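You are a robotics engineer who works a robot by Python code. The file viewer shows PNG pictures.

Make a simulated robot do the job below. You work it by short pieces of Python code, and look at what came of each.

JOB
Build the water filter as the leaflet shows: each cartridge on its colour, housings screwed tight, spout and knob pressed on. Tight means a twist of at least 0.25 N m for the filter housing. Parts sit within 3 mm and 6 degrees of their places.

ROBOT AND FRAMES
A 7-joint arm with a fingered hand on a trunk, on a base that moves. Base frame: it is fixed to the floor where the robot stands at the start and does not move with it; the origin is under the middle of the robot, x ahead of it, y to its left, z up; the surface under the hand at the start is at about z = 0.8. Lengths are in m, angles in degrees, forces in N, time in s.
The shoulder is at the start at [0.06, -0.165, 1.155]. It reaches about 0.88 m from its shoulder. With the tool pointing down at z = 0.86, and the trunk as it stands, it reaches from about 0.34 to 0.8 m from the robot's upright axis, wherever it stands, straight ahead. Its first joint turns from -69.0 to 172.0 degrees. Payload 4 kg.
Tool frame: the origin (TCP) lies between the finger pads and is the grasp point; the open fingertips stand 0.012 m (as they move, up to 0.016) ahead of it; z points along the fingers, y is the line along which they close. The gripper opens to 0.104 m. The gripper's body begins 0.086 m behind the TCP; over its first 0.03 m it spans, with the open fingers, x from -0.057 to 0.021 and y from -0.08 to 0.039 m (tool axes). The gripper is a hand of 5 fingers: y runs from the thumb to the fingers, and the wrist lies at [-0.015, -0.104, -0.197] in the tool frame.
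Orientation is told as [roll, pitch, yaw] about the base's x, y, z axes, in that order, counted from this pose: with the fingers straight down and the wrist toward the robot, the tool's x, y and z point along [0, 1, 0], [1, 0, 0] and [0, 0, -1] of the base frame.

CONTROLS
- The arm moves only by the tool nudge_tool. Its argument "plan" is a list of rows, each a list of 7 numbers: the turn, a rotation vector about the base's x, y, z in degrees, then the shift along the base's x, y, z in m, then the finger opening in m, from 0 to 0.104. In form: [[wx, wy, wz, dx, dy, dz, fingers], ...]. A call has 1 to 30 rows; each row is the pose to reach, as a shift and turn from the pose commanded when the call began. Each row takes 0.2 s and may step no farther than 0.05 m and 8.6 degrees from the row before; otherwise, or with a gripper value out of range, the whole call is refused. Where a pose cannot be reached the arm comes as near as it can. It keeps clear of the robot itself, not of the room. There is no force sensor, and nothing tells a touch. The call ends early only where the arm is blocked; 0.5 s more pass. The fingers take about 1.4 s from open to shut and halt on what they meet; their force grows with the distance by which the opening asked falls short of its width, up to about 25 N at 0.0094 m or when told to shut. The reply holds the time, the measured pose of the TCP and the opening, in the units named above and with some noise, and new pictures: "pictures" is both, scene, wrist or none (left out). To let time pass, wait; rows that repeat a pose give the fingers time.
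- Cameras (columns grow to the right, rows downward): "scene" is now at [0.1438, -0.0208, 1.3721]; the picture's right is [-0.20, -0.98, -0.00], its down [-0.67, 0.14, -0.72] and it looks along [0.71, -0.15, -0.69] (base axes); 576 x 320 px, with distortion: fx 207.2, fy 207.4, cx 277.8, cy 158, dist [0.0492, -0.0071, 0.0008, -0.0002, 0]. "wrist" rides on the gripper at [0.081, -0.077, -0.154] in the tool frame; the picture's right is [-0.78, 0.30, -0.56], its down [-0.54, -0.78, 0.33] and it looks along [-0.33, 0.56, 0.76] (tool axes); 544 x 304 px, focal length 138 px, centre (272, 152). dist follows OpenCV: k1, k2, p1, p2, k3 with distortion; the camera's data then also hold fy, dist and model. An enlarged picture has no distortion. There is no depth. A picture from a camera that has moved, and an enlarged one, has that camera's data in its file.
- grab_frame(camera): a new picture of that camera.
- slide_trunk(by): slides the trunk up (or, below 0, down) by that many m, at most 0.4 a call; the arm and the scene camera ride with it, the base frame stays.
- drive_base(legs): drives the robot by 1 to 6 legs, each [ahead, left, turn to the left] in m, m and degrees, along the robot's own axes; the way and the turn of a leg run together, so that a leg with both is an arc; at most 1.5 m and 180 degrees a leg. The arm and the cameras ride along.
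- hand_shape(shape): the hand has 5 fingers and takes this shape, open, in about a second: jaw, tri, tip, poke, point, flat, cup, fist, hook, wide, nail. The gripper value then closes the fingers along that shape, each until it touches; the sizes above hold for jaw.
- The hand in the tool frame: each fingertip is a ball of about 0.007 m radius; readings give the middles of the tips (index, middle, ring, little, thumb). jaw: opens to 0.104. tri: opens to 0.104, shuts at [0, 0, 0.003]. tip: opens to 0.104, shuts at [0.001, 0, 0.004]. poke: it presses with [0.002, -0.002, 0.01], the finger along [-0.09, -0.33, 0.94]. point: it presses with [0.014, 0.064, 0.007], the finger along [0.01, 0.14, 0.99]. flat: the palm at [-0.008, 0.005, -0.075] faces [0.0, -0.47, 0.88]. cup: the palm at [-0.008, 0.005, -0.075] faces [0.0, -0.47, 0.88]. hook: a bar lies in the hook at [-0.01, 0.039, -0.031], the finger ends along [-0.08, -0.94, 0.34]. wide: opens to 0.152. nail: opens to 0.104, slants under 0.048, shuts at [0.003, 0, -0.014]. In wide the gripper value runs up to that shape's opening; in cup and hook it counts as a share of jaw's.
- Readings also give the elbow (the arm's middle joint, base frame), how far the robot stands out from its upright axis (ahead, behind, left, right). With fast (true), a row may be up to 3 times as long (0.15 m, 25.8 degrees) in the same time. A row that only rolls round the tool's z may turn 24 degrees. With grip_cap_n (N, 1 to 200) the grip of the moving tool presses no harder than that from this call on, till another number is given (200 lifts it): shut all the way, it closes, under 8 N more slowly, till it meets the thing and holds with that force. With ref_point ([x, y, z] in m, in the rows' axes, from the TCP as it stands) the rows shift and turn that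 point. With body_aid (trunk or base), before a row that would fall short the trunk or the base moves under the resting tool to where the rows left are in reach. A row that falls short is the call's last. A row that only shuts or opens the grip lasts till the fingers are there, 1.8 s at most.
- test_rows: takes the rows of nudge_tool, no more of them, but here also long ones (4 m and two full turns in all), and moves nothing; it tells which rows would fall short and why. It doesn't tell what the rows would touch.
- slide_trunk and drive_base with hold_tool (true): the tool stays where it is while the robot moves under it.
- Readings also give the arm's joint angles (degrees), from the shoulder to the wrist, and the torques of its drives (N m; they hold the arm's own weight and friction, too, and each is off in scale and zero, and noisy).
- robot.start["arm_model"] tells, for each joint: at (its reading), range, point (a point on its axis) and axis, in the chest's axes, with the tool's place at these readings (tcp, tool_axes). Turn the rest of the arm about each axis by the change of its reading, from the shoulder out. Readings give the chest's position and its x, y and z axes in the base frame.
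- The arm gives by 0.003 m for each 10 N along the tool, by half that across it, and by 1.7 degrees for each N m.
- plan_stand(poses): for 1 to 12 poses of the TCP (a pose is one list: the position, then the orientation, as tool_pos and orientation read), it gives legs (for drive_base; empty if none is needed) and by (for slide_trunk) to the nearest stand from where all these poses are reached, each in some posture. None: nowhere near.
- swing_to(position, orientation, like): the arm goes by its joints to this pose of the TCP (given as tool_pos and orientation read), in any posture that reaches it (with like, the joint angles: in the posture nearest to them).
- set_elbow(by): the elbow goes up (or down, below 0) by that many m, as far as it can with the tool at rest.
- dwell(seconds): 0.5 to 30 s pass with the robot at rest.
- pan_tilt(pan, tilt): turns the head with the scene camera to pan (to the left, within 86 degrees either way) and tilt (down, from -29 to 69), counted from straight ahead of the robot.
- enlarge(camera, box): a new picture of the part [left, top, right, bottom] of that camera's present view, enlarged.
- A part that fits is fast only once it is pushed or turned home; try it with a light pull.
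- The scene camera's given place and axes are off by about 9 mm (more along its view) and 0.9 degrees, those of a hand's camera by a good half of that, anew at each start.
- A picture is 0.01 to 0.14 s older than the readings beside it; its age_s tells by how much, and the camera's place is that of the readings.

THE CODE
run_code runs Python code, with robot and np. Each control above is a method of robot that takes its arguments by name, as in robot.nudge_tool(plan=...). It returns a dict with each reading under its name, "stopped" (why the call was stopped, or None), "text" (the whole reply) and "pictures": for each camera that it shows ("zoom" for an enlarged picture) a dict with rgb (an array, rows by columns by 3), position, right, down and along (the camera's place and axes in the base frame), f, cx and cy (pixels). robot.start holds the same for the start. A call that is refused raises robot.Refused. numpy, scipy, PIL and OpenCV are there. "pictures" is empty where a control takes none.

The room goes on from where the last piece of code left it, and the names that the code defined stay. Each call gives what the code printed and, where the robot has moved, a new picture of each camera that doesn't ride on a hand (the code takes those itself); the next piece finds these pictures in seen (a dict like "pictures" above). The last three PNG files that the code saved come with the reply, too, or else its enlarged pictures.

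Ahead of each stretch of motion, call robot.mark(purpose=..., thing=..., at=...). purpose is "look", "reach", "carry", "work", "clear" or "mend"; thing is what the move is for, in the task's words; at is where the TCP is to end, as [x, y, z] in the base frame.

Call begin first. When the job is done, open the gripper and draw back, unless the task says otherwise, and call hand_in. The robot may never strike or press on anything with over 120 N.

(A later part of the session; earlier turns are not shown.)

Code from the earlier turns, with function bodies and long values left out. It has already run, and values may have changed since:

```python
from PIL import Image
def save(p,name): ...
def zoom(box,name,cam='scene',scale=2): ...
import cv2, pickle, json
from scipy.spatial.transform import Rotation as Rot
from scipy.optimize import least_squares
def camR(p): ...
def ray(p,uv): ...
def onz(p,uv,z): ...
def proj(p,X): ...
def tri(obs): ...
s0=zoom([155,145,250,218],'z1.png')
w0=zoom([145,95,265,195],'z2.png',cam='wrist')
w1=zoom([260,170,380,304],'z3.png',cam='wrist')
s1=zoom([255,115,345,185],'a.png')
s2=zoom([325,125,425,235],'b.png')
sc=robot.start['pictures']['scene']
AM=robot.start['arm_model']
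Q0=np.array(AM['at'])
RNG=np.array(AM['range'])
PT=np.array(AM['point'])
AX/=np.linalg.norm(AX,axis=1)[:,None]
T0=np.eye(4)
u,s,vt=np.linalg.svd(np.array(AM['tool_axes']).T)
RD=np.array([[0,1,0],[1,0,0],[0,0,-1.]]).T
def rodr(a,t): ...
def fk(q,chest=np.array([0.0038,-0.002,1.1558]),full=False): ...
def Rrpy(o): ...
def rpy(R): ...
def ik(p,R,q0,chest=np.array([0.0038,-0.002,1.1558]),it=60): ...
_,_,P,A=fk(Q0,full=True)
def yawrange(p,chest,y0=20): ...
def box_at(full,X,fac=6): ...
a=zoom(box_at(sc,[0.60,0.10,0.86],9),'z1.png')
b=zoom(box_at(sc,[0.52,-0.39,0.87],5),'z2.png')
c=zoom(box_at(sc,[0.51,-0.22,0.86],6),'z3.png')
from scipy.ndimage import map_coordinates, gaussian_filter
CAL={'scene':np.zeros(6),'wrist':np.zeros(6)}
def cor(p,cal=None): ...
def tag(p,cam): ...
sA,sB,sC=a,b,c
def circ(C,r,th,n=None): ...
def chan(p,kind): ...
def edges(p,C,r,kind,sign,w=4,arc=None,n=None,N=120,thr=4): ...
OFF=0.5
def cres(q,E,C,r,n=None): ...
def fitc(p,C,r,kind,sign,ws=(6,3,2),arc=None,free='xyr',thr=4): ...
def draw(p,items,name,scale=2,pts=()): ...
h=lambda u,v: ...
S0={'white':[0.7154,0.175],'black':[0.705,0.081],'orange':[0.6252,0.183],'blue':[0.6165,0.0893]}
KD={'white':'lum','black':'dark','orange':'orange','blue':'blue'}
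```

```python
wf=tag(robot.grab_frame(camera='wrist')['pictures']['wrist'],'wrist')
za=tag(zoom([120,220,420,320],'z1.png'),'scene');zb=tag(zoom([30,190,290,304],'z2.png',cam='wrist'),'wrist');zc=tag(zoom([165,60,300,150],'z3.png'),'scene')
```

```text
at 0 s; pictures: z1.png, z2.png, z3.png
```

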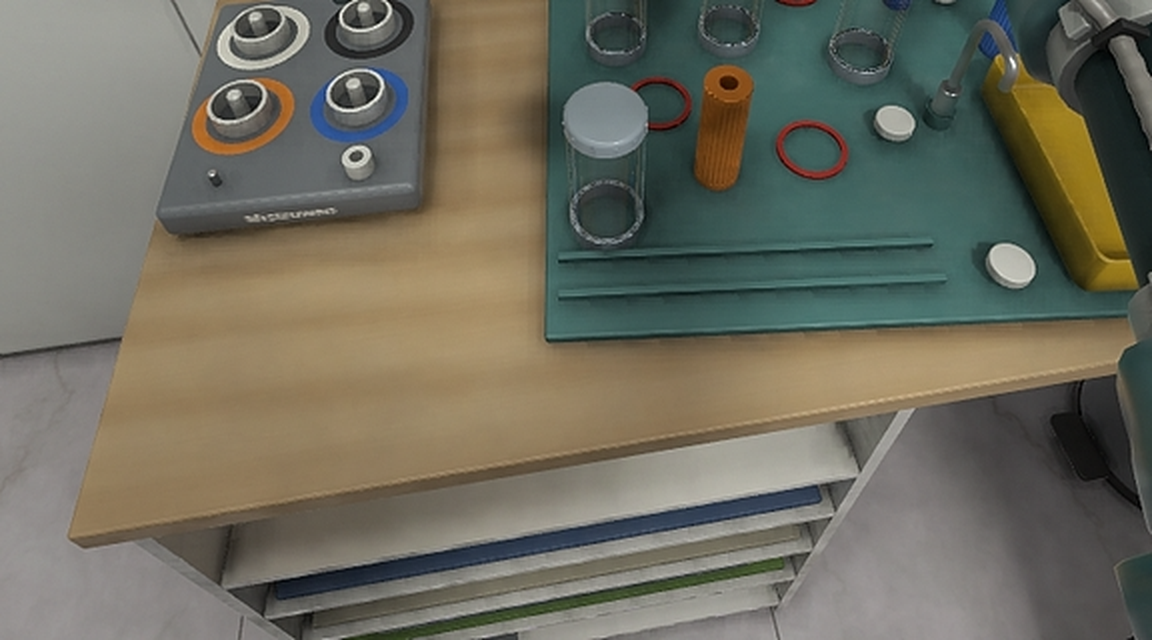

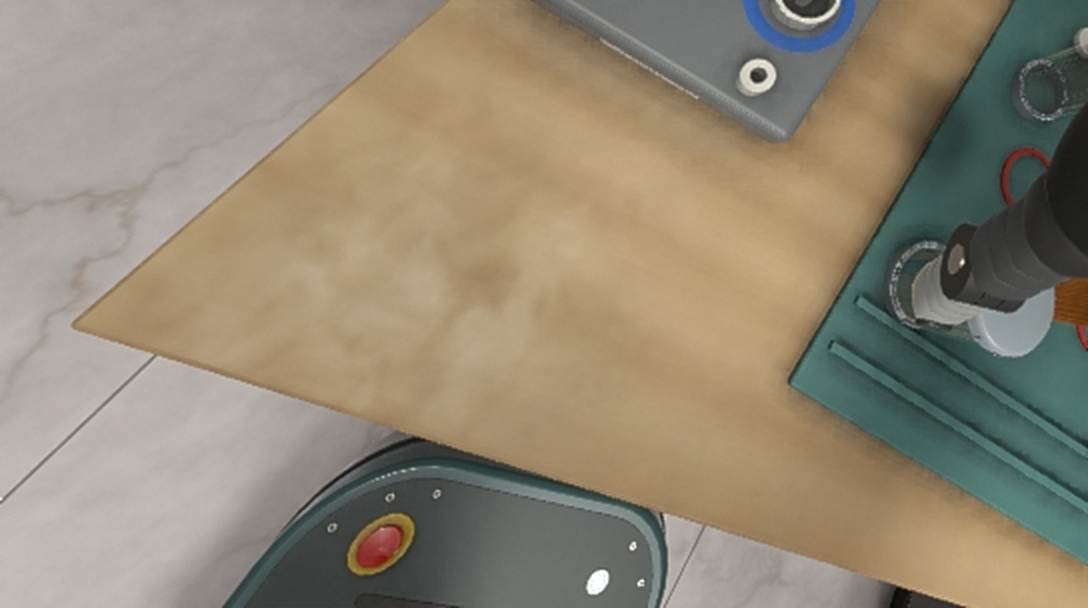

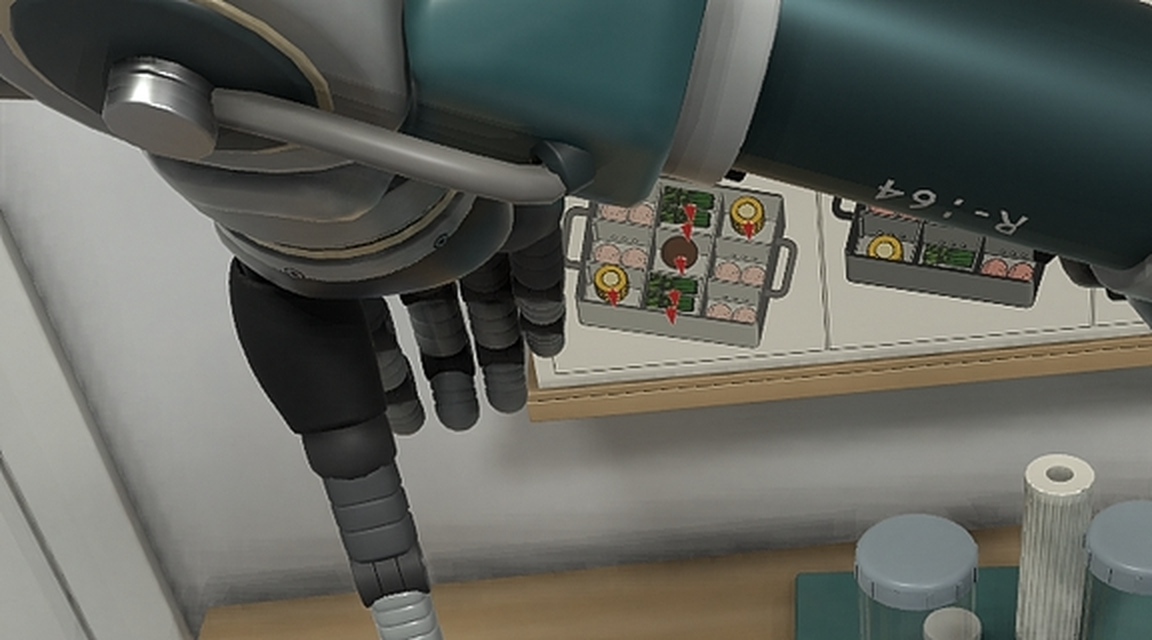

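```python
print('cab floor',onz(za,h(778,612),0))
print('table FL',tri([(za,h(70,538)),(zb,h(73,325))]))
print('mat FL',tri([(za,h(545,338)),(zb,h(789,381))]))
print('ledge',tri([(zc,h(529,403)),(wf,h(553,235))]))
print('table BL',tri([(zc,h(203,606)),(wf,h(435,179))]))
for uv in ((1150,362),(600,448)): print('front edge',onz(za,h(*uv),0.82))
for z in (0.05,0.15,0.3): print('base front',z,onz(zb,h(530,478),z),onz(zb,h(420,437),z))
print('ledge R',onz(zc,h(1150,348),0.93),'back edge',onz(zc,h(1000,528),0.82))
for uv in ((700,400),(650,345),(688,410),(670,600)): print('tray/table',onz(w1,h(*uv),0.82),onz(w1,h(*uv),0.86))
for ch in ([0.03,0.05,1.156],[0.04,0.08,1.156],[0.05,0.08,1.156],[0.05,0.08,1.1]):
    print(ch,[yawrange(p,np.array(ch)) for p in ([0.715,0.175,0.96],[0.617,0.089,0.96],[0.715,0.175,0.85])],yawrange([0.684,-0.54,0.835],np.array(ch),-35))
```

```text
cab floor [ 0.337  -0.3042  0.    ]
table FL (array([0.3449, 0.2668, 0.8062]), [np.float64(0.0011102040210648222), np.float64(0.0011102040210648483)])
mat FL (array([ 0.4028, -0.032 ,  0.8177]), [np.float64(0.0002839612297514672), np.float64(0.0002839612297515696)])
ledge (array([0.7573, 0.0255, 0.9942]), [np.float64(0.002436081890867907), np.float64(0.002436081890867922)])
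table BL (array([0.8646, 0.2344, 0.8222]), [np.float64(0.00027439935137379013), np.float64(0.00027439935137368366)])
front edge [ 0.3014 -0.4306  0.82  ]
front edge [ 0.3246 -0.0553  0.82  ]
base front 0.05 [ 0.1448 -0.0014  0.05  ] [0.1591 0.146  0.05  ]
base front 0.15 [0.1693 0.0085 0.15  ] [0.1825 0.1438 0.15  ]
base front 0.3 [0.2061 0.0234 0.3   ] [0.2175 0.1405 0.3   ]
ledge R [ 0.8515 -0.3166  0.93  ] back edge [ 0.8449 -0.2318  0.82  ]
tray/table [ 0.5302 -0.6624  0.82  ] [ 0.5223 -0.5921  0.86  ]
tray/table [ 0.5566 -0.5766  0.82  ] [ 0.5463 -0.514   0.86  ]
tray/table [ 0.5168 -0.6406  0.82  ] [ 0.5101 -0.5723  0.86  ]
tray/table [ 0.3737 -0.6078  0.82  ] [ 0.38   -0.5424  0.86  ]
[0.03, 0.05, 1.156] [[-50, 40], [-130, 50], [-45, 40]] [-75, -30]
[0.04, 0.08, 1.156] [[-65, 40], [-300, 50], [-60, 40]] [-70, -35]
[0.05, 0.08, 1.156] [[-65, 45], [-300, 50], [-60, 45]] [-80, -30]
[0.05, 0.08, 1.1] [[-65, 45], [-145, 50], [-65, 45]] [-85, -30]
at 0 s; pictures: none, as the robot has not moved
```

```python
za=tag(zoom([210,85,270,125],'z1.png'),'scene');zb=tag(zoom([250,85,330,135],'z2.png',cam='wrist'),'wrist');zd=tag(zoom([260,100,350,165],'z3.png',cam='wrist'),'wrist')
```

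```text
at 0 s; pictures: z1.png, z2.png, z3.png
```

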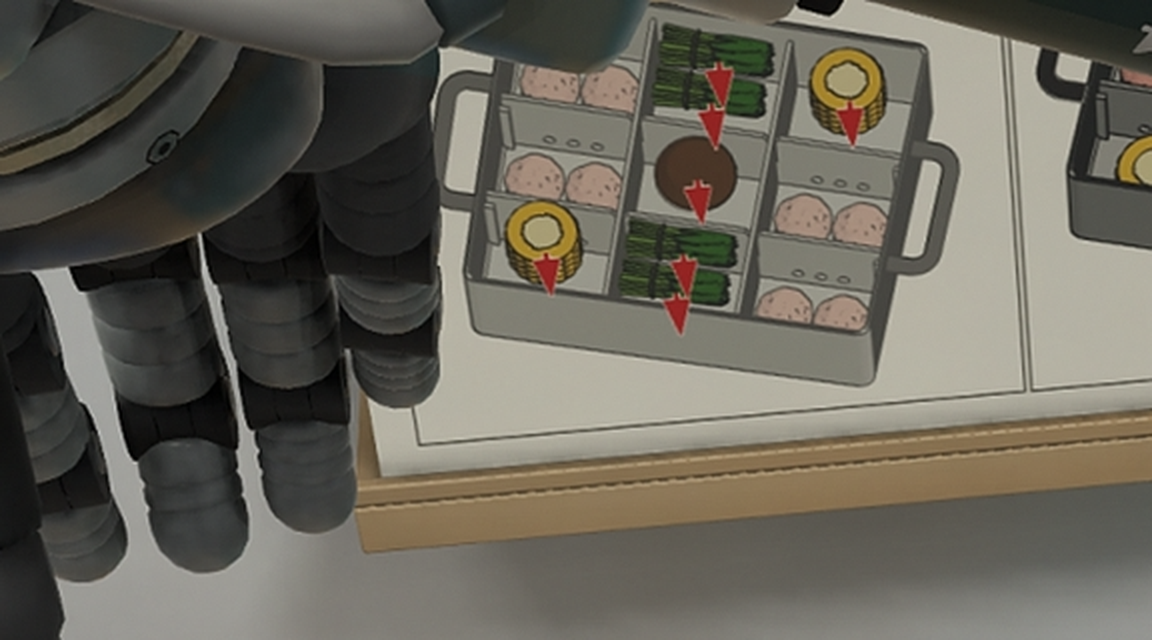

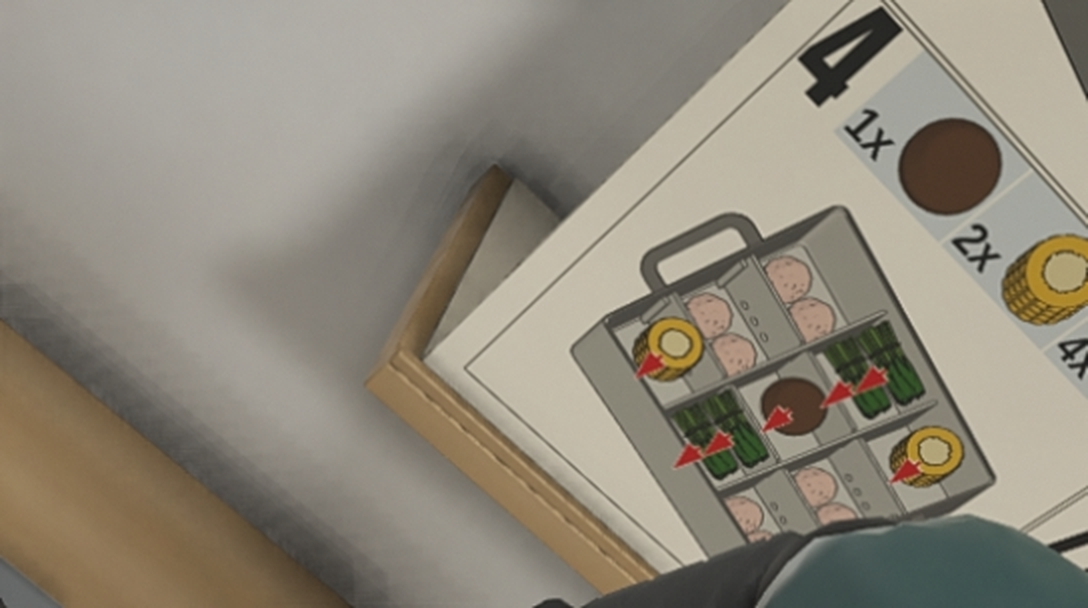

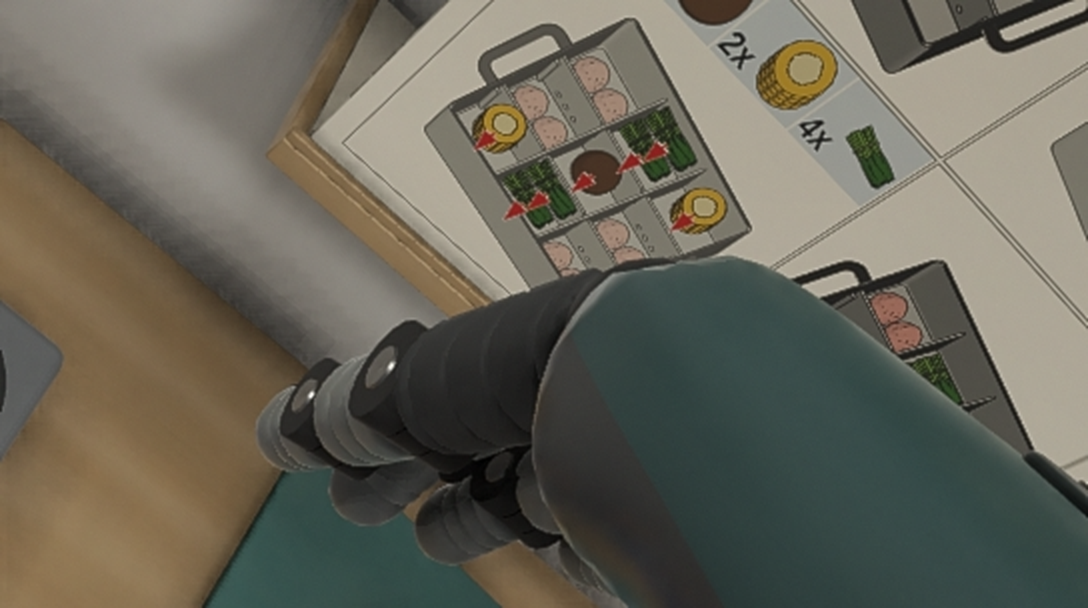

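```python
for k,(u1,u2) in {'ledge low corner':((363,552),(365,386)),'sheet corner':((380,477),(426,358)),'frame corner':((419,443),(466,368)),'corn':((542,231),(675,343)),'corn2':((848,81),(935,453)),'mush':((696,174),(792,404))}.items():
    print(k,tri([(za,h(*u1)),(zb,h(*u2))]))
zl=tri([(za,h(363,552)),(zb,h(365,386))])[0][2]
print(onz(zc,h(1150,366),zl), onz(zb,h(500,165),zl+0.015))
for uv in ((400,140),(470,97),(495,8)): pass
```

```text
ledge low corner (array([0.7731, 0.0263, 0.9767]), [np.float64(0.00021418121924018062), np.float64(0.00021418121924025732)])
sheet corner (array([0.7772, 0.0199, 0.9923]), [np.float64(0.0006667037816761698), np.float64(0.0006667037816763256)])
frame corner (array([0.7769, 0.0109, 0.999 ]), [np.float64(3.2368713922476454e-05), np.float64(3.236871392236486e-05)])
corn (array([ 0.7824, -0.0207,  1.0408]), [np.float64(0.00040704487719959206), np.float64(0.000407044877199571)])
corn2 (array([ 0.7834, -0.0856,  1.0657]), [np.float64(0.0009454089191850766), np.float64(0.0009454089191847789)])
mush (array([ 0.7845, -0.0532,  1.0486]), [np.float64(0.0006609991346270207), np.float64(0.0006609991346271908)])
[ 0.7602 -0.2797  0.9767] [0.8644 0.0211 0.9917]
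at 0 s; pictures: none, as the robot has not moved
```

```python
VIEWS=[];STOP=[0];LAST=[robot.start]
def addview(p,cam):
    p['cam']=cam;p['stop']=STOP[0];p['tool']=(np.array(LAST[0]['tool_pos']),np.array(LAST[0]['orientation']));VIEWS.append(p);return p
for p in (s0,s1,s2,sA,sB,sC,w0,w1,zd,zc): addview(p,p['cam'])
FULL={}
def full(cam):
    FULL[cam]=addview(robot.grab_frame(camera=cam)['pictures'][cam],cam);return FULL[cam]
def zat(cam,X,fac=5,name=None,scale=2):
    if cam not in FULL or FULL[cam]['stop']!=STOP[0]: full(cam)
    p=addview(robot.enlarge(camera=cam,box=box_at(cor(FULL[cam]),X,fac))['pictures']['zoom'],cam)
    if name: show(p,name,scale)
    return p
def show(p,name,scale=2): Image.fromarray(p['rgb']).resize((p['rgb'].shape[1]*scale,p['rgb'].shape[0]*scale),Image.LANCZOS).save(name)
def did(r,pr=True):
    LAST[0]=r;STOP[0]+=1
    if pr: print('t',r['time_s'],'pos',r['tool_pos'],'ori',r['orientation'],'w',r['width'],'stopped',r['stopped'],'\n q',r['joint angles'],'chest',r['chest position'])
    return r
zat('wrist',[0.5,0.04,1.11],4); zat('scene',[0.48,-0.09,0.88],5)
robot.mark(purpose='reach',thing='water filter parts',at=[0.562,0.11,1.11])
r=did(robot.drive_base(legs=[[0.04,0.07,0]]));print(r['text'])
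show(full('wrist'),'z1.png')
```

```text
t 1.5 pos [0.5606, 0.109, 1.1101] ori [0.0, 0.1, 0.0] w 0.1037 stopped None 
 q [95.8, 21.4, -69.4, 105.9, -116.4, 104.6, -104.3] chest [0.0426, 0.0682, 1.1555]
time_s: 1.5
tool_pos: [0.5606, 0.109, 1.1101]
orientation: [0.0, 0.1, 0.0]
width: 0.1037
shape: jaw
fingertips: [[0.0062, 0.0572, 0.0031], [-0.0107, 0.0585, 0.0043], [-0.0275, 0.0586, -0.0006], [-0.0427, 0.0569, -0.019], [-0.0001, -0.059, 0.002]]
joint angles: [95.8, 21.4, -69.4, 105.9, -116.4, 104.6, -104.3]
joint torques: [19.71, -1.19, 8.9, -1.0, -0.52, -0.15, 0.24]
elbow: [0.4185, -0.2037, 1.1941]
trunk travel left (down, up): [-0.65, 0.26]
robot x, y, heading: [0.04, 0.0708, 0.2]
stands out: [0.597, 0.24, 0.24, 0.341]
chest position: [0.0426, 0.0682, 1.1555]
chest axes: [[1.0, -0.0001, -0.0031], [0.0001, 1.0, 0.001], [0.0031, -0.001, 1.0]]
head pan, tilt: [-11.8, 43.4]
at 2 s; pictures: scene, z1.png
```

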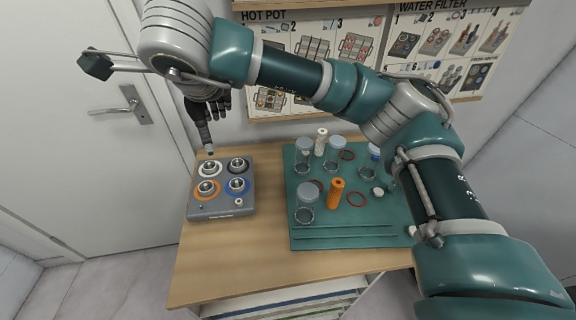

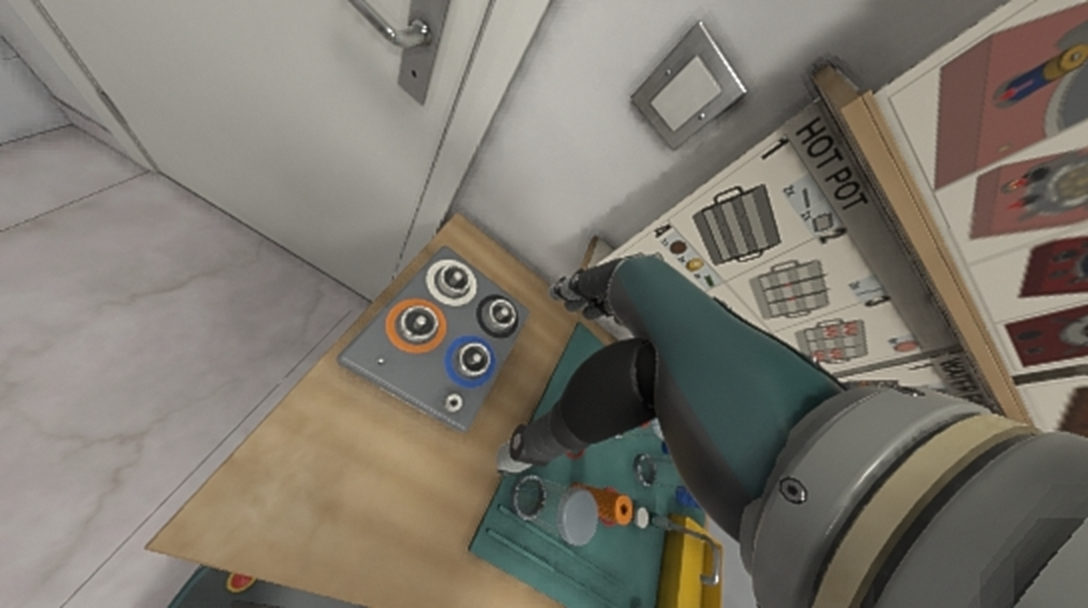

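```python
w2=zat('wrist',[0.65,0.13,0.85],3.4); s3=zat('scene',[0.65,0.13,0.85],4.6)
s4=zat('scene',[0.53,-0.22,0.85],4.5); s5=zat('scene',[0.68,-0.25,0.87],4.5,'z1.png'); w3=zat('wrist',[0.5,-0.2,0.88],3,'z2.png')
zoom([395,45,500,105],'z3.png')
```

```text
at 2 s; pictures: z1.png, z2.png, z3.png
```

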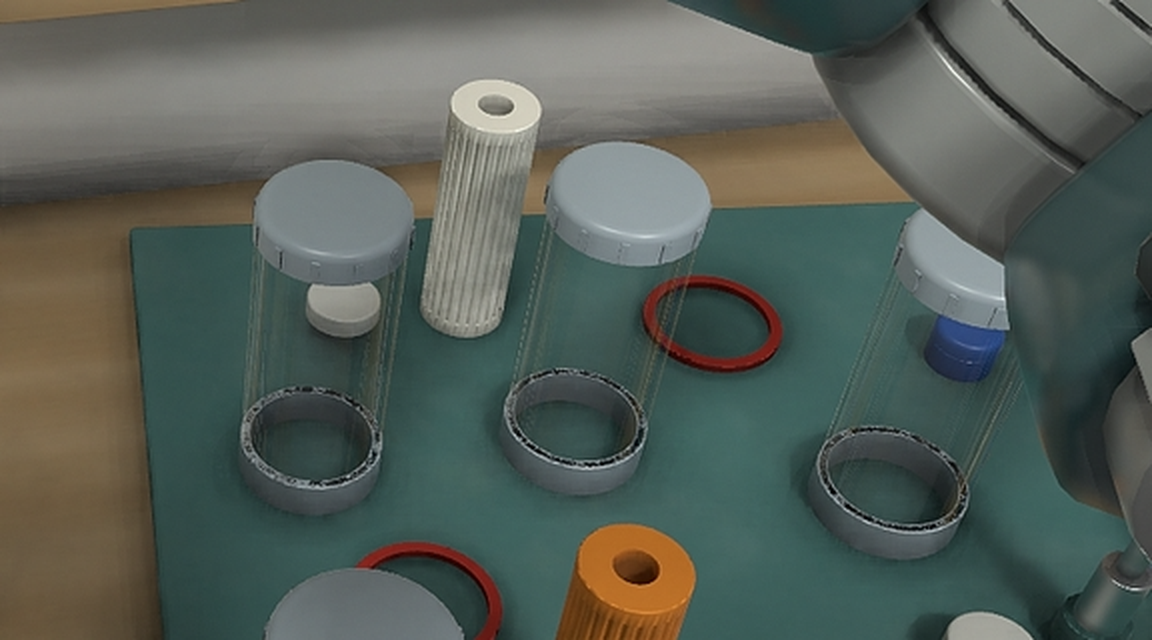

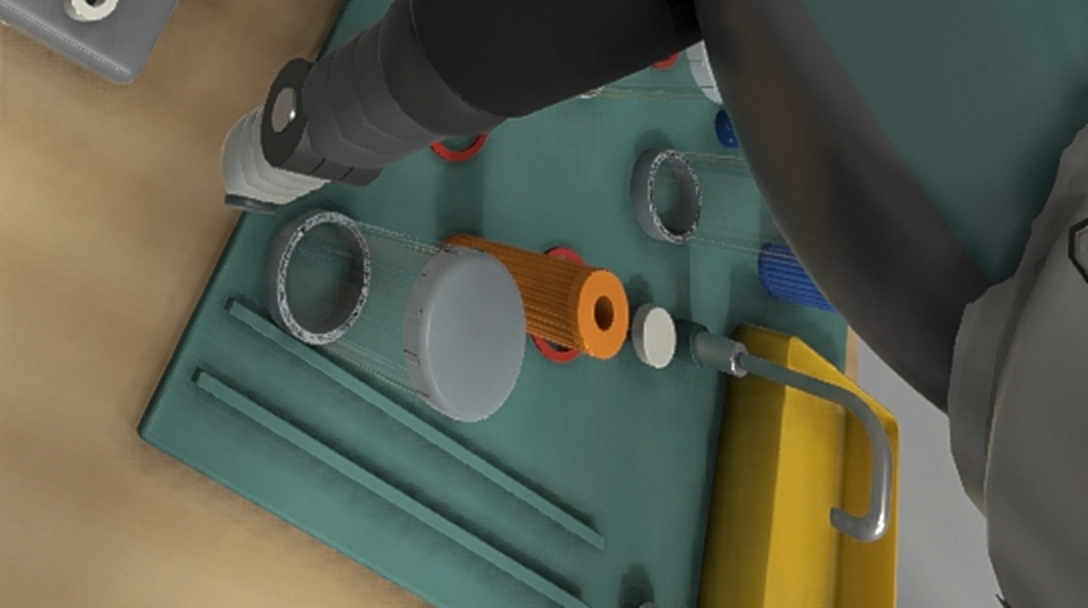

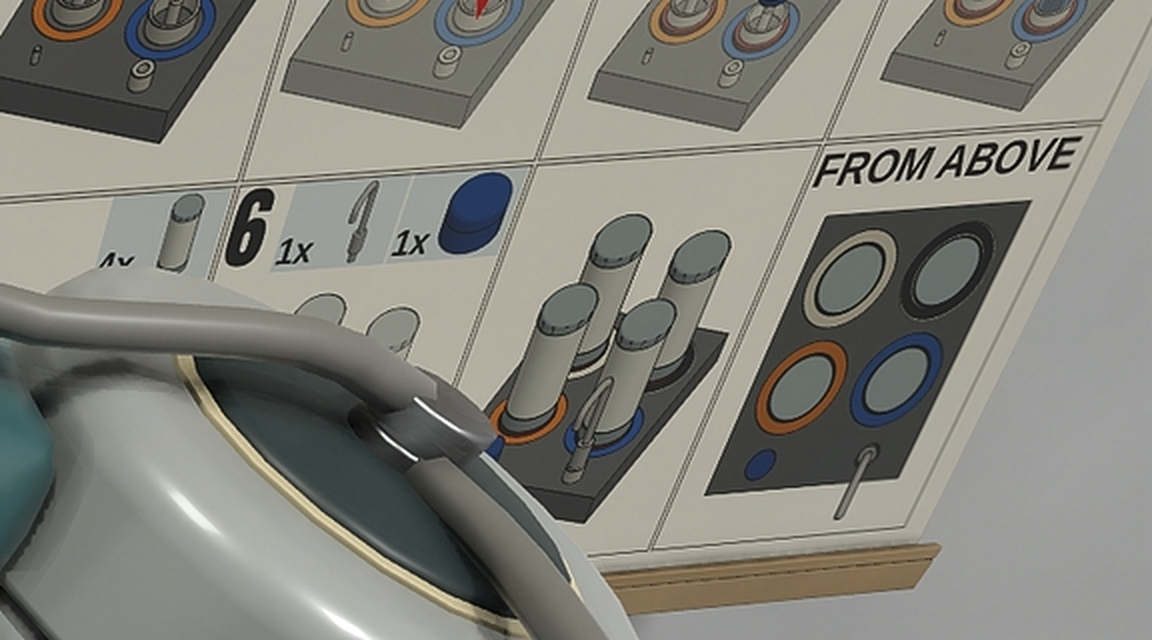

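```python
PAR={'zb':0.85,'hr':0.0168,'r_do':0.04,'r_di':0.0298,'r_ro':0.0233,'r_ri':0.0199,'zm':0.821,'t_ring':0.003,'r_go':0.029,'r_gi':0.024,'hc':0.10,'r_c':0.0165,'r_ch':0.0063,'hcap':0.014,'r_cap':0.0165,'b_scene':0.,'b_wrist':0.}
for k,xy in {'white':(0.716,0.174),'black':(0.708,0.0805),'orange':(0.625,0.182),'blue':(0.617,0.0885)}.items(): PAR['sx_'+k],PAR['sy_'+k]=xy
def feat(name,P):
    t,k=name.split(':')
    if t in('do','di'): return np.array([P['sx_'+k],P['sy_'+k],P['zb']]),P['r_'+t]
    if t in('ro','ri'): return np.array([P['sx_'+k],P['sy_'+k],P['zb']+P['hr']]),P['r_'+t]
    if t in('goT','giT'): return np.array([P['x_'+k],P['y_'+k],P['zm']+P['t_ring']]),P['r_'+t[:2]]
    if t in('goB','giB'): return np.array([P['x_'+k],P['y_'+k],P['zm']]),P['r_'+t[:2]]
    if t in('c','ch'): return np.array([P['x_'+k],P['y_'+k],P['zm']+P['hc']]),P['r_'+t]
    if t=='cap': return np.array([P['x_'+k],P['y_'+k],P['zm']+P['hcap']]),P['r_cap']
OBS=[]
POSE={}
def cor(p,cal=None,pose=None):
    cal=CAL if cal is None else cal;pose=POSE if pose is None else pose
    d=cal[p['cam']]+pose.get((p.get('stop'),p['cam']),0);R=camR(p);R2=R@Rot.from_rotvec(d[:3]).as_matrix()
    q=dict(p);q['position']=np.array(p['position'])+R@d[3:];q['right'],q['down'],q['along']=R2.T;return q
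def obs(p,name,kind,sg,ws=(5,2,2),arc=None,C=None,minn=25,pr=False,free='xy'):
    C0,r=feat(name,PAR);F=fitc(p,C0 if C is None else C,r,kind,sg,ws,arc,free=free)
    if F is None or F['n']<minn or F['rms']>0.4 or np.linalg.norm(F['C']-C0)>0.006: 
        print('skip',name,None if F is None else (F['n'],F['rms'],F['C']-C0));return None
    OBS.append((p,name,F['E'],sg if kind!='dark' else -sg,kind))
    if pr: print(name,F['C'],F['n'],round(F['rms'],2))
    return F
def obs_base(p,ks=('white','black','orange','blue'),ts=('do','ro','ri'),w=6):
    for k in ks:
        F=obs(p,'do:'+k,KD[k],1,(w,2,2));d=np.zeros(3) if F is None else F['C']-feat('do:'+k,PAR)[0]
        for t,sg in (('ri',-1),('ro',1)):
            if t in ts: obs(p,t+':'+k,'lum',sg,(3,2,1.5),C=feat(t+':'+k,PAR)[0]+d)
def BA(fixed=(),prior={},pr=True):
    used=set()
    class Spy(dict):
        def __getitem__(s,k): used.add(k);return PAR[k]
    for o in OBS: feat(o[1],Spy())
    names=sorted((used|{'b_scene','b_wrist'})-set(fixed));st=sorted({(o[0]['stop'],o[0]['cam']) for o in OBS})
    x0=np.r_[CAL['scene'],CAL['wrist'],[PAR[n] for n in names],np.concatenate([POSE.get(s,np.zeros(6)) for s in st])]
    sig=np.r_[[np.radians(0.6)]*3,0.005,0.005,0.008,[np.radians(0.35)]*3,0.003,0.003,0.004]
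    sp=np.tile(np.r_[[np.radians(0.06)]*3,[0.0003]*3],len(st));n=len(names)
    def un(x):
        P=dict(PAR);P.update(zip(names,x[12:12+n]));return {'scene':x[:6],'wrist':x[6:12]},P,{s:x[12+n+6*i:18+n+6*i] for i,s in enumerate(st)}
    def f(x):
        cal,P,po=un(x);out=[x[:12]/sig,x[12+n:]/sp,[(P[k]-v[0])/v[1] for k,v in prior.items()],[P['b_scene']/0.3,P['b_wrist']/0.3]];qs={}
        for p,name,E,sg,kind in OBS:
            if id(p) not in qs: qs[id(p)]=cor(p,cal,po)
            C,r=feat(name,P);e=cres(qs[id(p)],E[::3],C,r)-(sg*P['b_'+p['cam']] if kind in('lum','dark') else 0)
            out.append(e/0.5)
        return np.concatenate(out)
    s=least_squares(f,x0,x_scale=0.001,method='trf',max_nfev=12);cal,P,po=un(s.x);CAL.update(cal);PAR.update(P);POSE.update(po)
    sd=np.sqrt(np.diag(np.linalg.inv(s.jac.T@s.jac)))
    if pr:
        for i,c in enumerate(('scene','wrist')): print(c,'deg',np.degrees(CAL[c][:3]).round(2),'+-',np.degrees(sd[6*i:6*i+3]).round(2),'mm',(CAL[c][3:]*1e3).round(1),'+-',(sd[6*i+3:6*i+6]*1e3).round(1))
        print(', '.join('%s %.4f(%.1f)'%(k,PAR[k],1e3*sd[12+i]) for i,k in enumerate(names)));print('rms px',0.5*s.fun[12+6*len(st):].std(),'pose',np.abs(s.fun[12:12+6*len(st)]).max())
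for p in (s0,w0,s3,w2): obs_base(p)
PAR.update(x_orange=0.508,y_orange=-0.1867)
for p,uv in ((sC,(488,161)),(w1,(438,278)),(w3,(600,314)),(s5,(636,570))):
    C=onz(cor(p),h(*uv),0.93);F=fitc(p,C,0.0165,'orange',1,(4,2),arc=(100,260),free='xy');G=fitc(p,C,0.0063,'lum',-1,(4,2));print(F['C'],F['n'],G['C'],G['r'],G['n'],G['rms'])
    OBS.append((p,'ch:orange',G['E'],-1,'lum'))
PAR['hc']=0.109
BA(fixed=('zm',))
```

```text
[ 0.5109 -0.189   0.93  ] 45 [ 0.5099 -0.1885  0.93  ] 0.006990901132554379 120 0.10338420780612548
[ 0.5074 -0.1887  0.93  ] 49 [ 0.5073 -0.1881  0.93  ] 0.006540640786176281 120 0.06716016287602937
[ 0.508  -0.1896  0.93  ] 53 [ 0.508  -0.1883  0.93  ] 0.006691367212035208 120 0.06669465754066885
[ 0.5122 -0.1886  0.93  ] 48 [ 0.5112 -0.1878  0.93  ] 0.0069207783710235615 120 0.23772047736632856
scene deg [-0.27 -0.2   0.47] +- [0.07 0.16 0.15] mm [ 6.6  0.1 -3.2] +- [2.9 2.7 3.7]
wrist deg [-0.09  0.13 -0.04] +- [0.14 0.11 0.17] mm [-1.7 -1.8 -0.1] +- [2.6 2.6 3.6]
b_scene 0.0598(31.5), b_wrist 0.1676(27.8), hc 0.1033(3.6), hr 0.0174(0.1), r_ch 0.0070(0.1), r_do 0.0408(0.2), r_ri 0.0203(0.1), r_ro 0.0236(0.1), sx_black 0.7131(3.4), sx_blue 0.6209(3.2), sx_orange 0.6295(3.2), sx_white 0.7216(3.4), sy_black 0.0799(2.9), sy_blue 0.0882(2.8), sy_orange 0.1834(2.9), sy_white 0.1751(3.0), x_orange 0.5088(3.3), y_orange -0.1934(3.1), zb 0.8426(3.8)
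rms px 0.18511728970479738 pose 0.7013353908584077
at 2 s; pictures: none, as the robot has not moved
```

```python
from scipy.spatial.transform import Slerp
CMD={'p':np.array([0.5606,0.109,1.1101]),'R':Rrpy([0,0.1,0]),'w':0.104}
def asR(o): return Rrpy(o) if np.shape(o)==(3,) else np.array(o)
def path(wps,blend=0.04,start=None):
    """wps: (pos, orientation or None, width or None, step per row); gives the poses of the rows on a rounded path"""
    st=CMD if start is None else start
    P=[st['p']];R=[st['R']];W=[st['w']];V=[None]
    for wp in wps:
        wp=list(wp)+[None]*(4-len(wp))
        P.append(np.array(wp[0],float));R.append(R[-1] if wp[1] is None else asR(wp[1]));W.append(W[-1] if wp[2] is None else wp[2]);V.append(0.046 if wp[3] is None else wp[3])
    n=len(P)-1;L=[max(np.linalg.norm(P[i+1]-P[i]),1e-6) for i in range(n)]
    u=np.linspace(0,n,400*n+1);i=np.minimum(u.astype(int),n-1);t=u-i;PP=np.array(P)
    X=PP[i]*(1-t)[:,None]+PP[i+1]*t[:,None]
    for k in range(1,n):
        b=blend[k-1] if np.ndim(blend) else blend
        d=min(b,0.5*L[k-1],0.5*L[k])
        if d<1e-4: continue
        a,c=d/L[k-1],d/L[k];m=(u>=k-a)&(u<=k+c);s=np.where(u[m]<k,0.5*(u[m]-k+a)/a,0.5+0.5*(u[m]-k)/c)[:,None]
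        X[m]=(1-s)**2*(P[k]+(P[k-1]-P[k])*a)+2*s*(1-s)*P[k]+s**2*(P[k]+(P[k+1]-P[k])*c)
    RR=Slerp(np.arange(n+1),Rot.from_matrix(R))(u);WW=np.interp(u,np.arange(n+1),W)
    dl=np.linalg.norm(np.diff(X,axis=0),axis=1);da=np.degrees((RR[1:]*RR[:-1].inv()).magnitude());dw=np.abs(np.diff(WW))
    ds=np.maximum.reduce([dl,da/7.8*0.046,dw/0.014*0.046])+1e-9
    v=np.minimum(0.046,np.array(V[1:])[i[1:]]*ds/np.maximum(dl,1e-9));acc=0.02
    vv=np.r_[0.002,v];vv[-1]=0.002
    for k in range(1,len(vv)): vv[k]=min(vv[k],np.sqrt(vv[k-1]**2+2*acc*ds[k-1]))
    for k in range(len(vv)-2,-1,-1): vv[k]=min(vv[k],np.sqrt(vv[k+1]**2+2*acc*ds[k]))
    T=np.r_[0,np.cumsum(2*ds/(vv[1:]+vv[:-1]))];N=max(1,int(np.ceil(T[-1]-0.05)))
    idx=np.minimum(np.searchsorted(T,np.arange(1,N+1)*T[-1]/N-1e-9),len(u)-1);idx[-1]=len(u)-1
    return [(X[k],RR[k].as_matrix(),float(WW[k])) for k in idx]
def rows(poses): return [[*map(float,np.degrees(Rot.from_matrix(R@CMD['R'].T).as_rotvec())),*map(float,p-CMD['p']),float(w)] for p,R,w in poses]
def run(poses,pr=True,**kw):
    while poses:
        part,poses=poses[:30],poses[30:]
        r=did(robot.nudge_tool(plan=rows(part),**kw),False)
        CMD.update(p=part[-1][0].copy(),R=part[-1][1],w=part[-1][2])
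        err=np.array(r['tool_pos'])-CMD['p'];ea=np.degrees(Rot.from_matrix(Rrpy(r['orientation'])@CMD['R'].T).as_rotvec())
        if pr: print('t',r['time_s'],'pos',r['tool_pos'],'ori',r['orientation'],'w',r['width'],'err mm',(err*1e3).round(1),'deg',ea.round(1),'\n  q',r['joint angles'],'tq',r['joint torques'],'chz',r['chest position'][2])
        extra=[l for l in r['text'].split('\n') if l.split(':')[0] not in r]
        if r['stopped'] or extra: print('STOP',r['stopped'],extra)
        if r['stopped']: break
    return r
def go(wps,blend=0.04,**kw): return run(path(wps,blend),**kw)
def test(wps,blend=0.04):
    ps=path(wps,blend);k=int(np.ceil(len(ps)/30));ps2=ps[::-1][::k][::-1]
    print(len(ps),'rows:',robot.test_rows(plan=rows(ps2))['text'])
F=fitc(sC,onz(cor(sC),h(741,360),0.817),0.0245,'red',-1,(6,2),free='xy');print(F['C'])
wp=[([0.53,-0.10,1.06],[0,0,10],0.09),([0.515,-0.277,0.975],[0,0,20],0.078)]
test(wp,0.1)
robot.mark(purpose='reach',thing='sealing ring',at=[0.515,-0.277,0.825])
r=did(robot.hand_shape(shape='tri'));print(r['fingertips'])
r=go(wp,0.1);print(r['fingertips'])
show(full('wrist'),'z1.png')
```

```text
[ 0.5128 -0.2785  0.817 ]
12 rows: would fall short: row 12 (row 12: joint 7 at its end (1 is at the shoulder); short by 0.009 m and 1.0 degrees; another posture of the arm reaches the last pose; with body_aid the robot looks for a place from which the rows are in reach)
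fingertips at the last pose, as now bent (base frame): [[0.566, -0.25, 0.972], [0.573, -0.265, 0.971], [0.579, -0.281, 0.975], [0.582, -0.296, 0.994], [0.458, -0.295, 0.973]]
t 2.4 pos [0.5604, 0.1111, 1.1103] ori [0.1, 0.1, 0.0] w 0.1018 stopped None 
 q [95.8, 21.4, -69.3, 106.0, -116.4, 104.6, -104.2] chest [0.0425, 0.0681, 1.1555]
[[0.0087, 0.0581, 0.0034], [-0.0086, 0.0593, 0.0042], [-0.0249, -0.0074, -0.0534], [-0.0364, -0.0089, -0.0572], [-0.0001, -0.059, 0.002]]
t 5.3 pos [0.5154, -0.2688, 0.9768] ori [-0.3, -0.1, 19.2] w 0.0755 err mm [0.4 8.2 1.8] deg [-0.2 -0.2 -0.8] 
  q [73.6, 89.3, -69.5, 115.5, -93.9, 57.0, -171.7] tq [11.28, 1.48, 9.82, 0.01, -0.06, -0.6, 0.28] chz 1.155
[[0.0092, 0.044, 0.0039], [-0.009, 0.0435, 0.004], [-0.025, -0.0069, -0.0572], [-0.0365, -0.0078, -0.0626], [0.0, -0.0417, 0.0033]]
at 5 s; pictures: scene, z1.png
```

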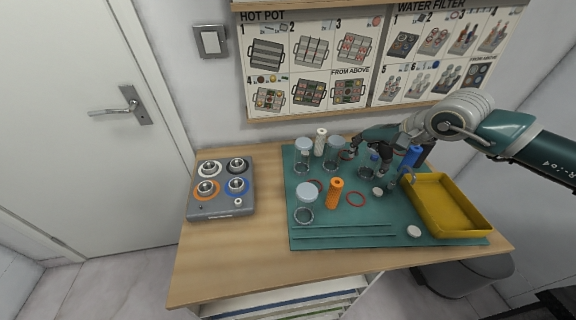

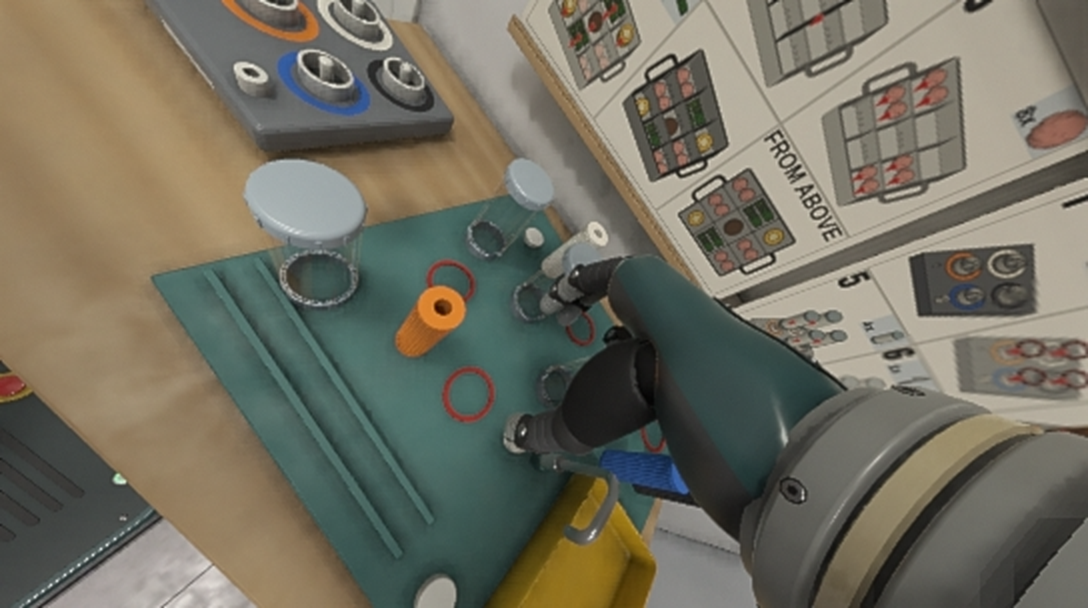

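```python
print(r['text'])
CMD.update(p=np.array(r['tool_pos']),R=Rrpy(r['orientation']))
s6=zat('scene',[0.62,-0.48,0.87],4.2,'z1.png'); s7=zat('scene',[0.5,-0.42,0.87],3,'z2.png')
zoom([375,55,470,108],'z3.png')
s8=zat('scene',[0.65,0.13,0.85],4.6); s9=zat('scene',[0.53,-0.22,0.85],4.5)
w4=zat('wrist',[0.65,0.13,0.85],3); w5=zat('wrist',[0.52,-0.22,0.85],3)
```

```text
time_s: 5.3
tool_pos: [0.5154, -0.2688, 0.9768]
orientation: [-0.3, -0.1, 19.2]
width: 0.0755
shape: tri
fingertips: [[0.0092, 0.044, 0.0039], [-0.009, 0.0435, 0.004], [-0.025, -0.0069, -0.0572], [-0.0365, -0.0078, -0.0626], [0.0, -0.0417, 0.0033]]
joint angles: [73.6, 89.3, -69.5, 115.5, -93.9, 57.0, -171.7]
joint torques: [11.28, 1.48, 9.82, 0.01, -0.06, -0.6, 0.28]
elbow: [0.125, -0.4358, 1.158]
out of reach, approached as far as the arm can: row 12 (row 12: joint 7 at its end (1 is at the shoulder); short by 0.009 m and 1.0 degrees)
joints allow a turn about the tool's z of: [350.0, 0.0]
trunk travel left (down, up): [-0.65, 0.26]
robot x, y, heading: [0.0402, 0.0712, 0.2]
stands out: [0.548, 0.24, 0.24, 0.574]
chest position: [0.0421, 0.0667, 1.155]
chest axes: [[1.0, -0.0002, -0.0014], [0.0002, 1.0, 0.0038], [0.0014, -0.0038, 1.0]]
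head pan, tilt: [-11.8, 43.4]
at 5 s; pictures: z1.png, z2.png, z3.png
```

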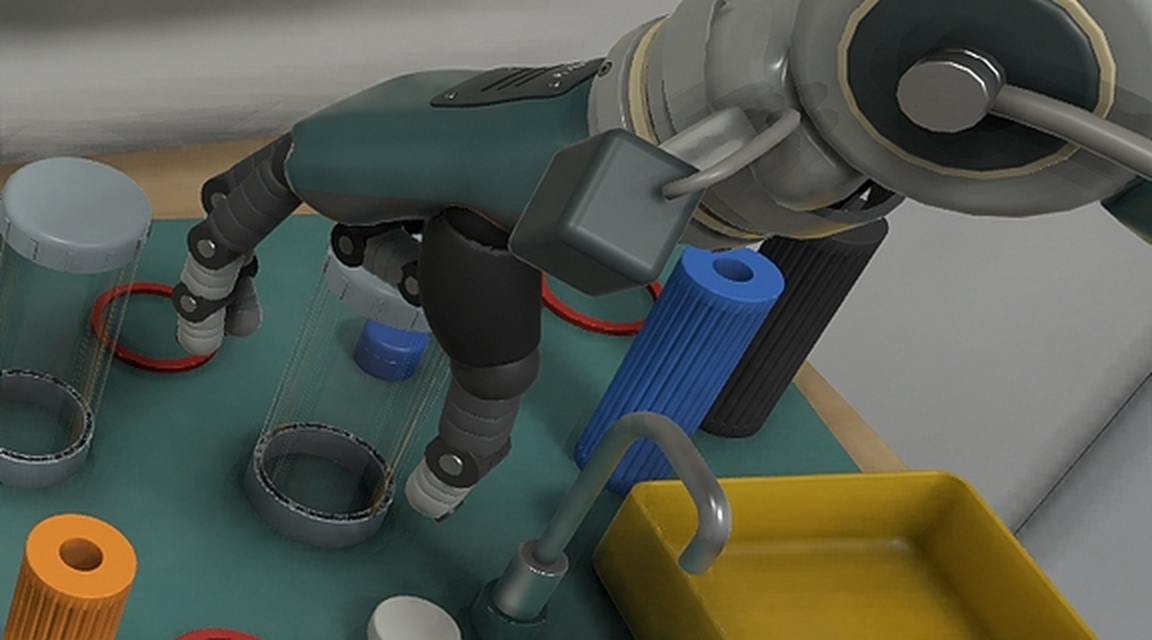

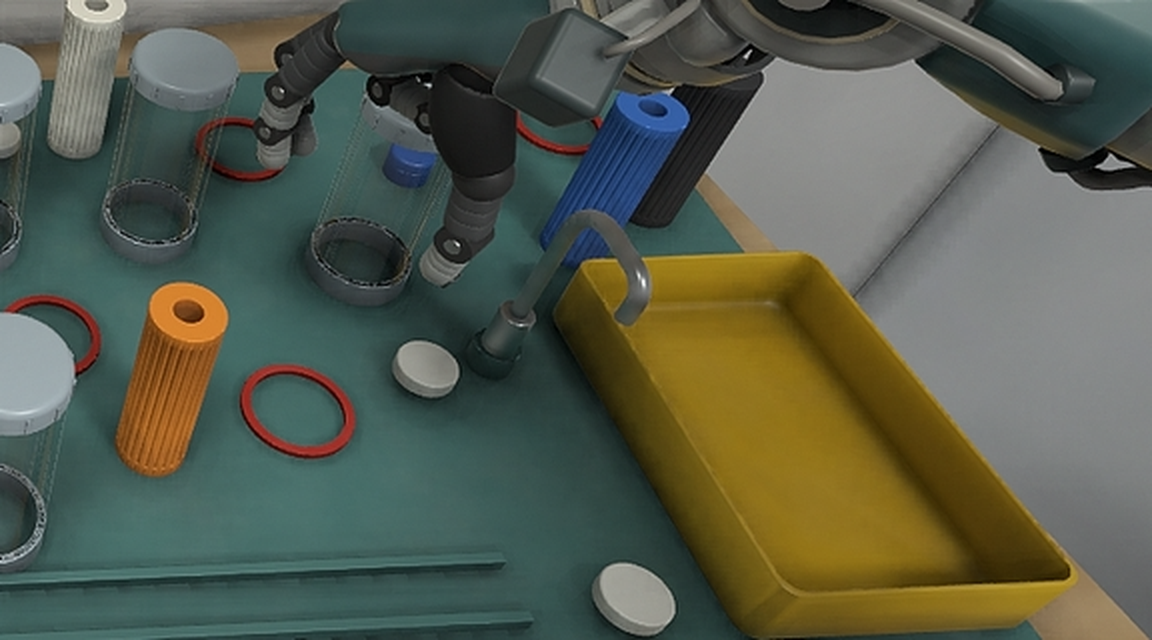

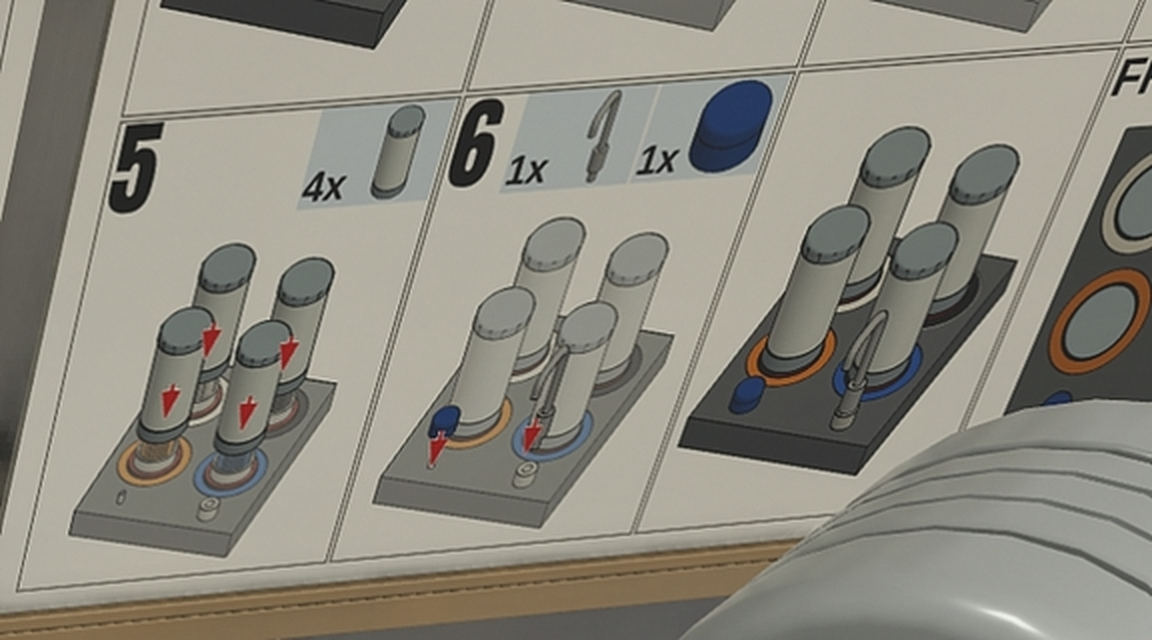

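```python
def obs_ring(p,k,w=6,full=True,pr=False):
    C=feat('giT:'+k,PAR)[0];F=fitc(p,C,PAR['r_gi'],'red',-1,(w,2),free='xy')
    if F is None: print('no ring');return
    d=F['C']-C
    for t,sg,arc in (('goT',1,(100,260)),('goB',1,(-80,80)),('giT',-1,(-80,80)),('giB',-1,(100,260))):
        C,r=feat(t+':'+k,PAR);E=edges(p,C+d,r,'red',sg,3,arc,thr=8)
        if len(E)>10:
            e=cres(cor(p),E,C+d,r);E=E[np.abs(e-np.median(e))<1.2];OBS.append((p,t+':'+k,E,sg,'red'))
            if pr: print(t,len(E),np.median(e).round(2),e.std().round(2))
def obs_ch(p,k,w=6,sg=-1):
    C,r=feat('ch:'+k,PAR);G=fitc(p,C,r,'lum',sg,(w,2),free='xy');print(k,G['C']-C,G['n'],round(G['rms'],2))
    if G['n']>60: OBS.append((p,'ch:'+k,G['E'],sg,'lum'))
obs_base(s8);obs_base(w4,ks=('blue','black'),ts=('ri',))
obs_ch(s9,'orange');obs_ch(w5,'orange',8)
PAR.update(zm=0.8145,hc=0.11,r_gi=0.0245,r_go=0.0295);C=onz(cor(sC),h(741,360),0.816);PAR.update(x_rC=C[0],y_rC=C[1])
for p in (sC,s4,s9,w5): obs_ring(p,'rC',pr=True)
BA()
draw(w5,[feat(t,PAR) for t in ('goT:rC','giT:rC','c:orange','ch:orange')],'z1.png');draw(w4,[feat(t+':'+k,PAR) for t in ('do','ri') for k in KD],'z2.png')
```

```text
orange [0.0002 0.     0.    ] 120 0.05
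orange [-0.0005 -0.0025  0.    ] 120 0.09
goT 53 -0.81 0.19
goB 37 0.0 1.0
giT 53 -0.16 0.14
giB 40 -0.25 1.08
goT 53 -0.57 0.2
goB 47 -0.42 0.64
giT 53 -0.17 0.15
giB 41 0.05 0.78
goT 53 -0.61 0.16
goB 53 -0.47 0.54
giT 53 -0.08 0.12
giB 48 0.02 0.53
goT 53 -0.69 0.22
goB 53 -0.41 0.29
giT 53 -0.23 0.16
giB 53 0.11 0.24
scene deg [-0.27 -0.19  0.45] +- [0.05 0.09 0.09] mm [ 8.2 -1.1 -1.8] +- [2.6 2.5 3.5]
wrist deg [-0.09  0.21 -0.07] +- [0.08 0.07 0.1 ] mm [-0.7 -2.7  2.2] +- [2.3 2.2 3.1]
b_scene 0.0502(26.1), b_wrist 0.1625(24.4), hc 0.1111(0.4), hr 0.0175(0.1), r_ch 0.0071(0.0), r_do 0.0409(0.1), r_gi 0.0246(0.1), r_go 0.0293(0.1), r_ri 0.0204(0.0), r_ro 0.0237(0.1), sx_black 0.7164(2.0), sx_blue 0.6239(2.1), sx_orange 0.6325(2.1), sx_white 0.7249(2.0), sy_black 0.0779(1.7), sy_blue 0.0863(1.9), sy_orange 0.1819(1.9), sy_white 0.1735(1.8), t_ring 0.0031(0.2), x_orange 0.5114(2.2), x_rC 0.5155(2.2), y_orange -0.1962(2.0), y_rC -0.2819(2.0), zb 0.8406(3.0), zm 0.8116(3.1)
rms px 0.20081563276974695 pose 0.8454398115175039
at 5 s; pictures: z1.png, z2.png
```

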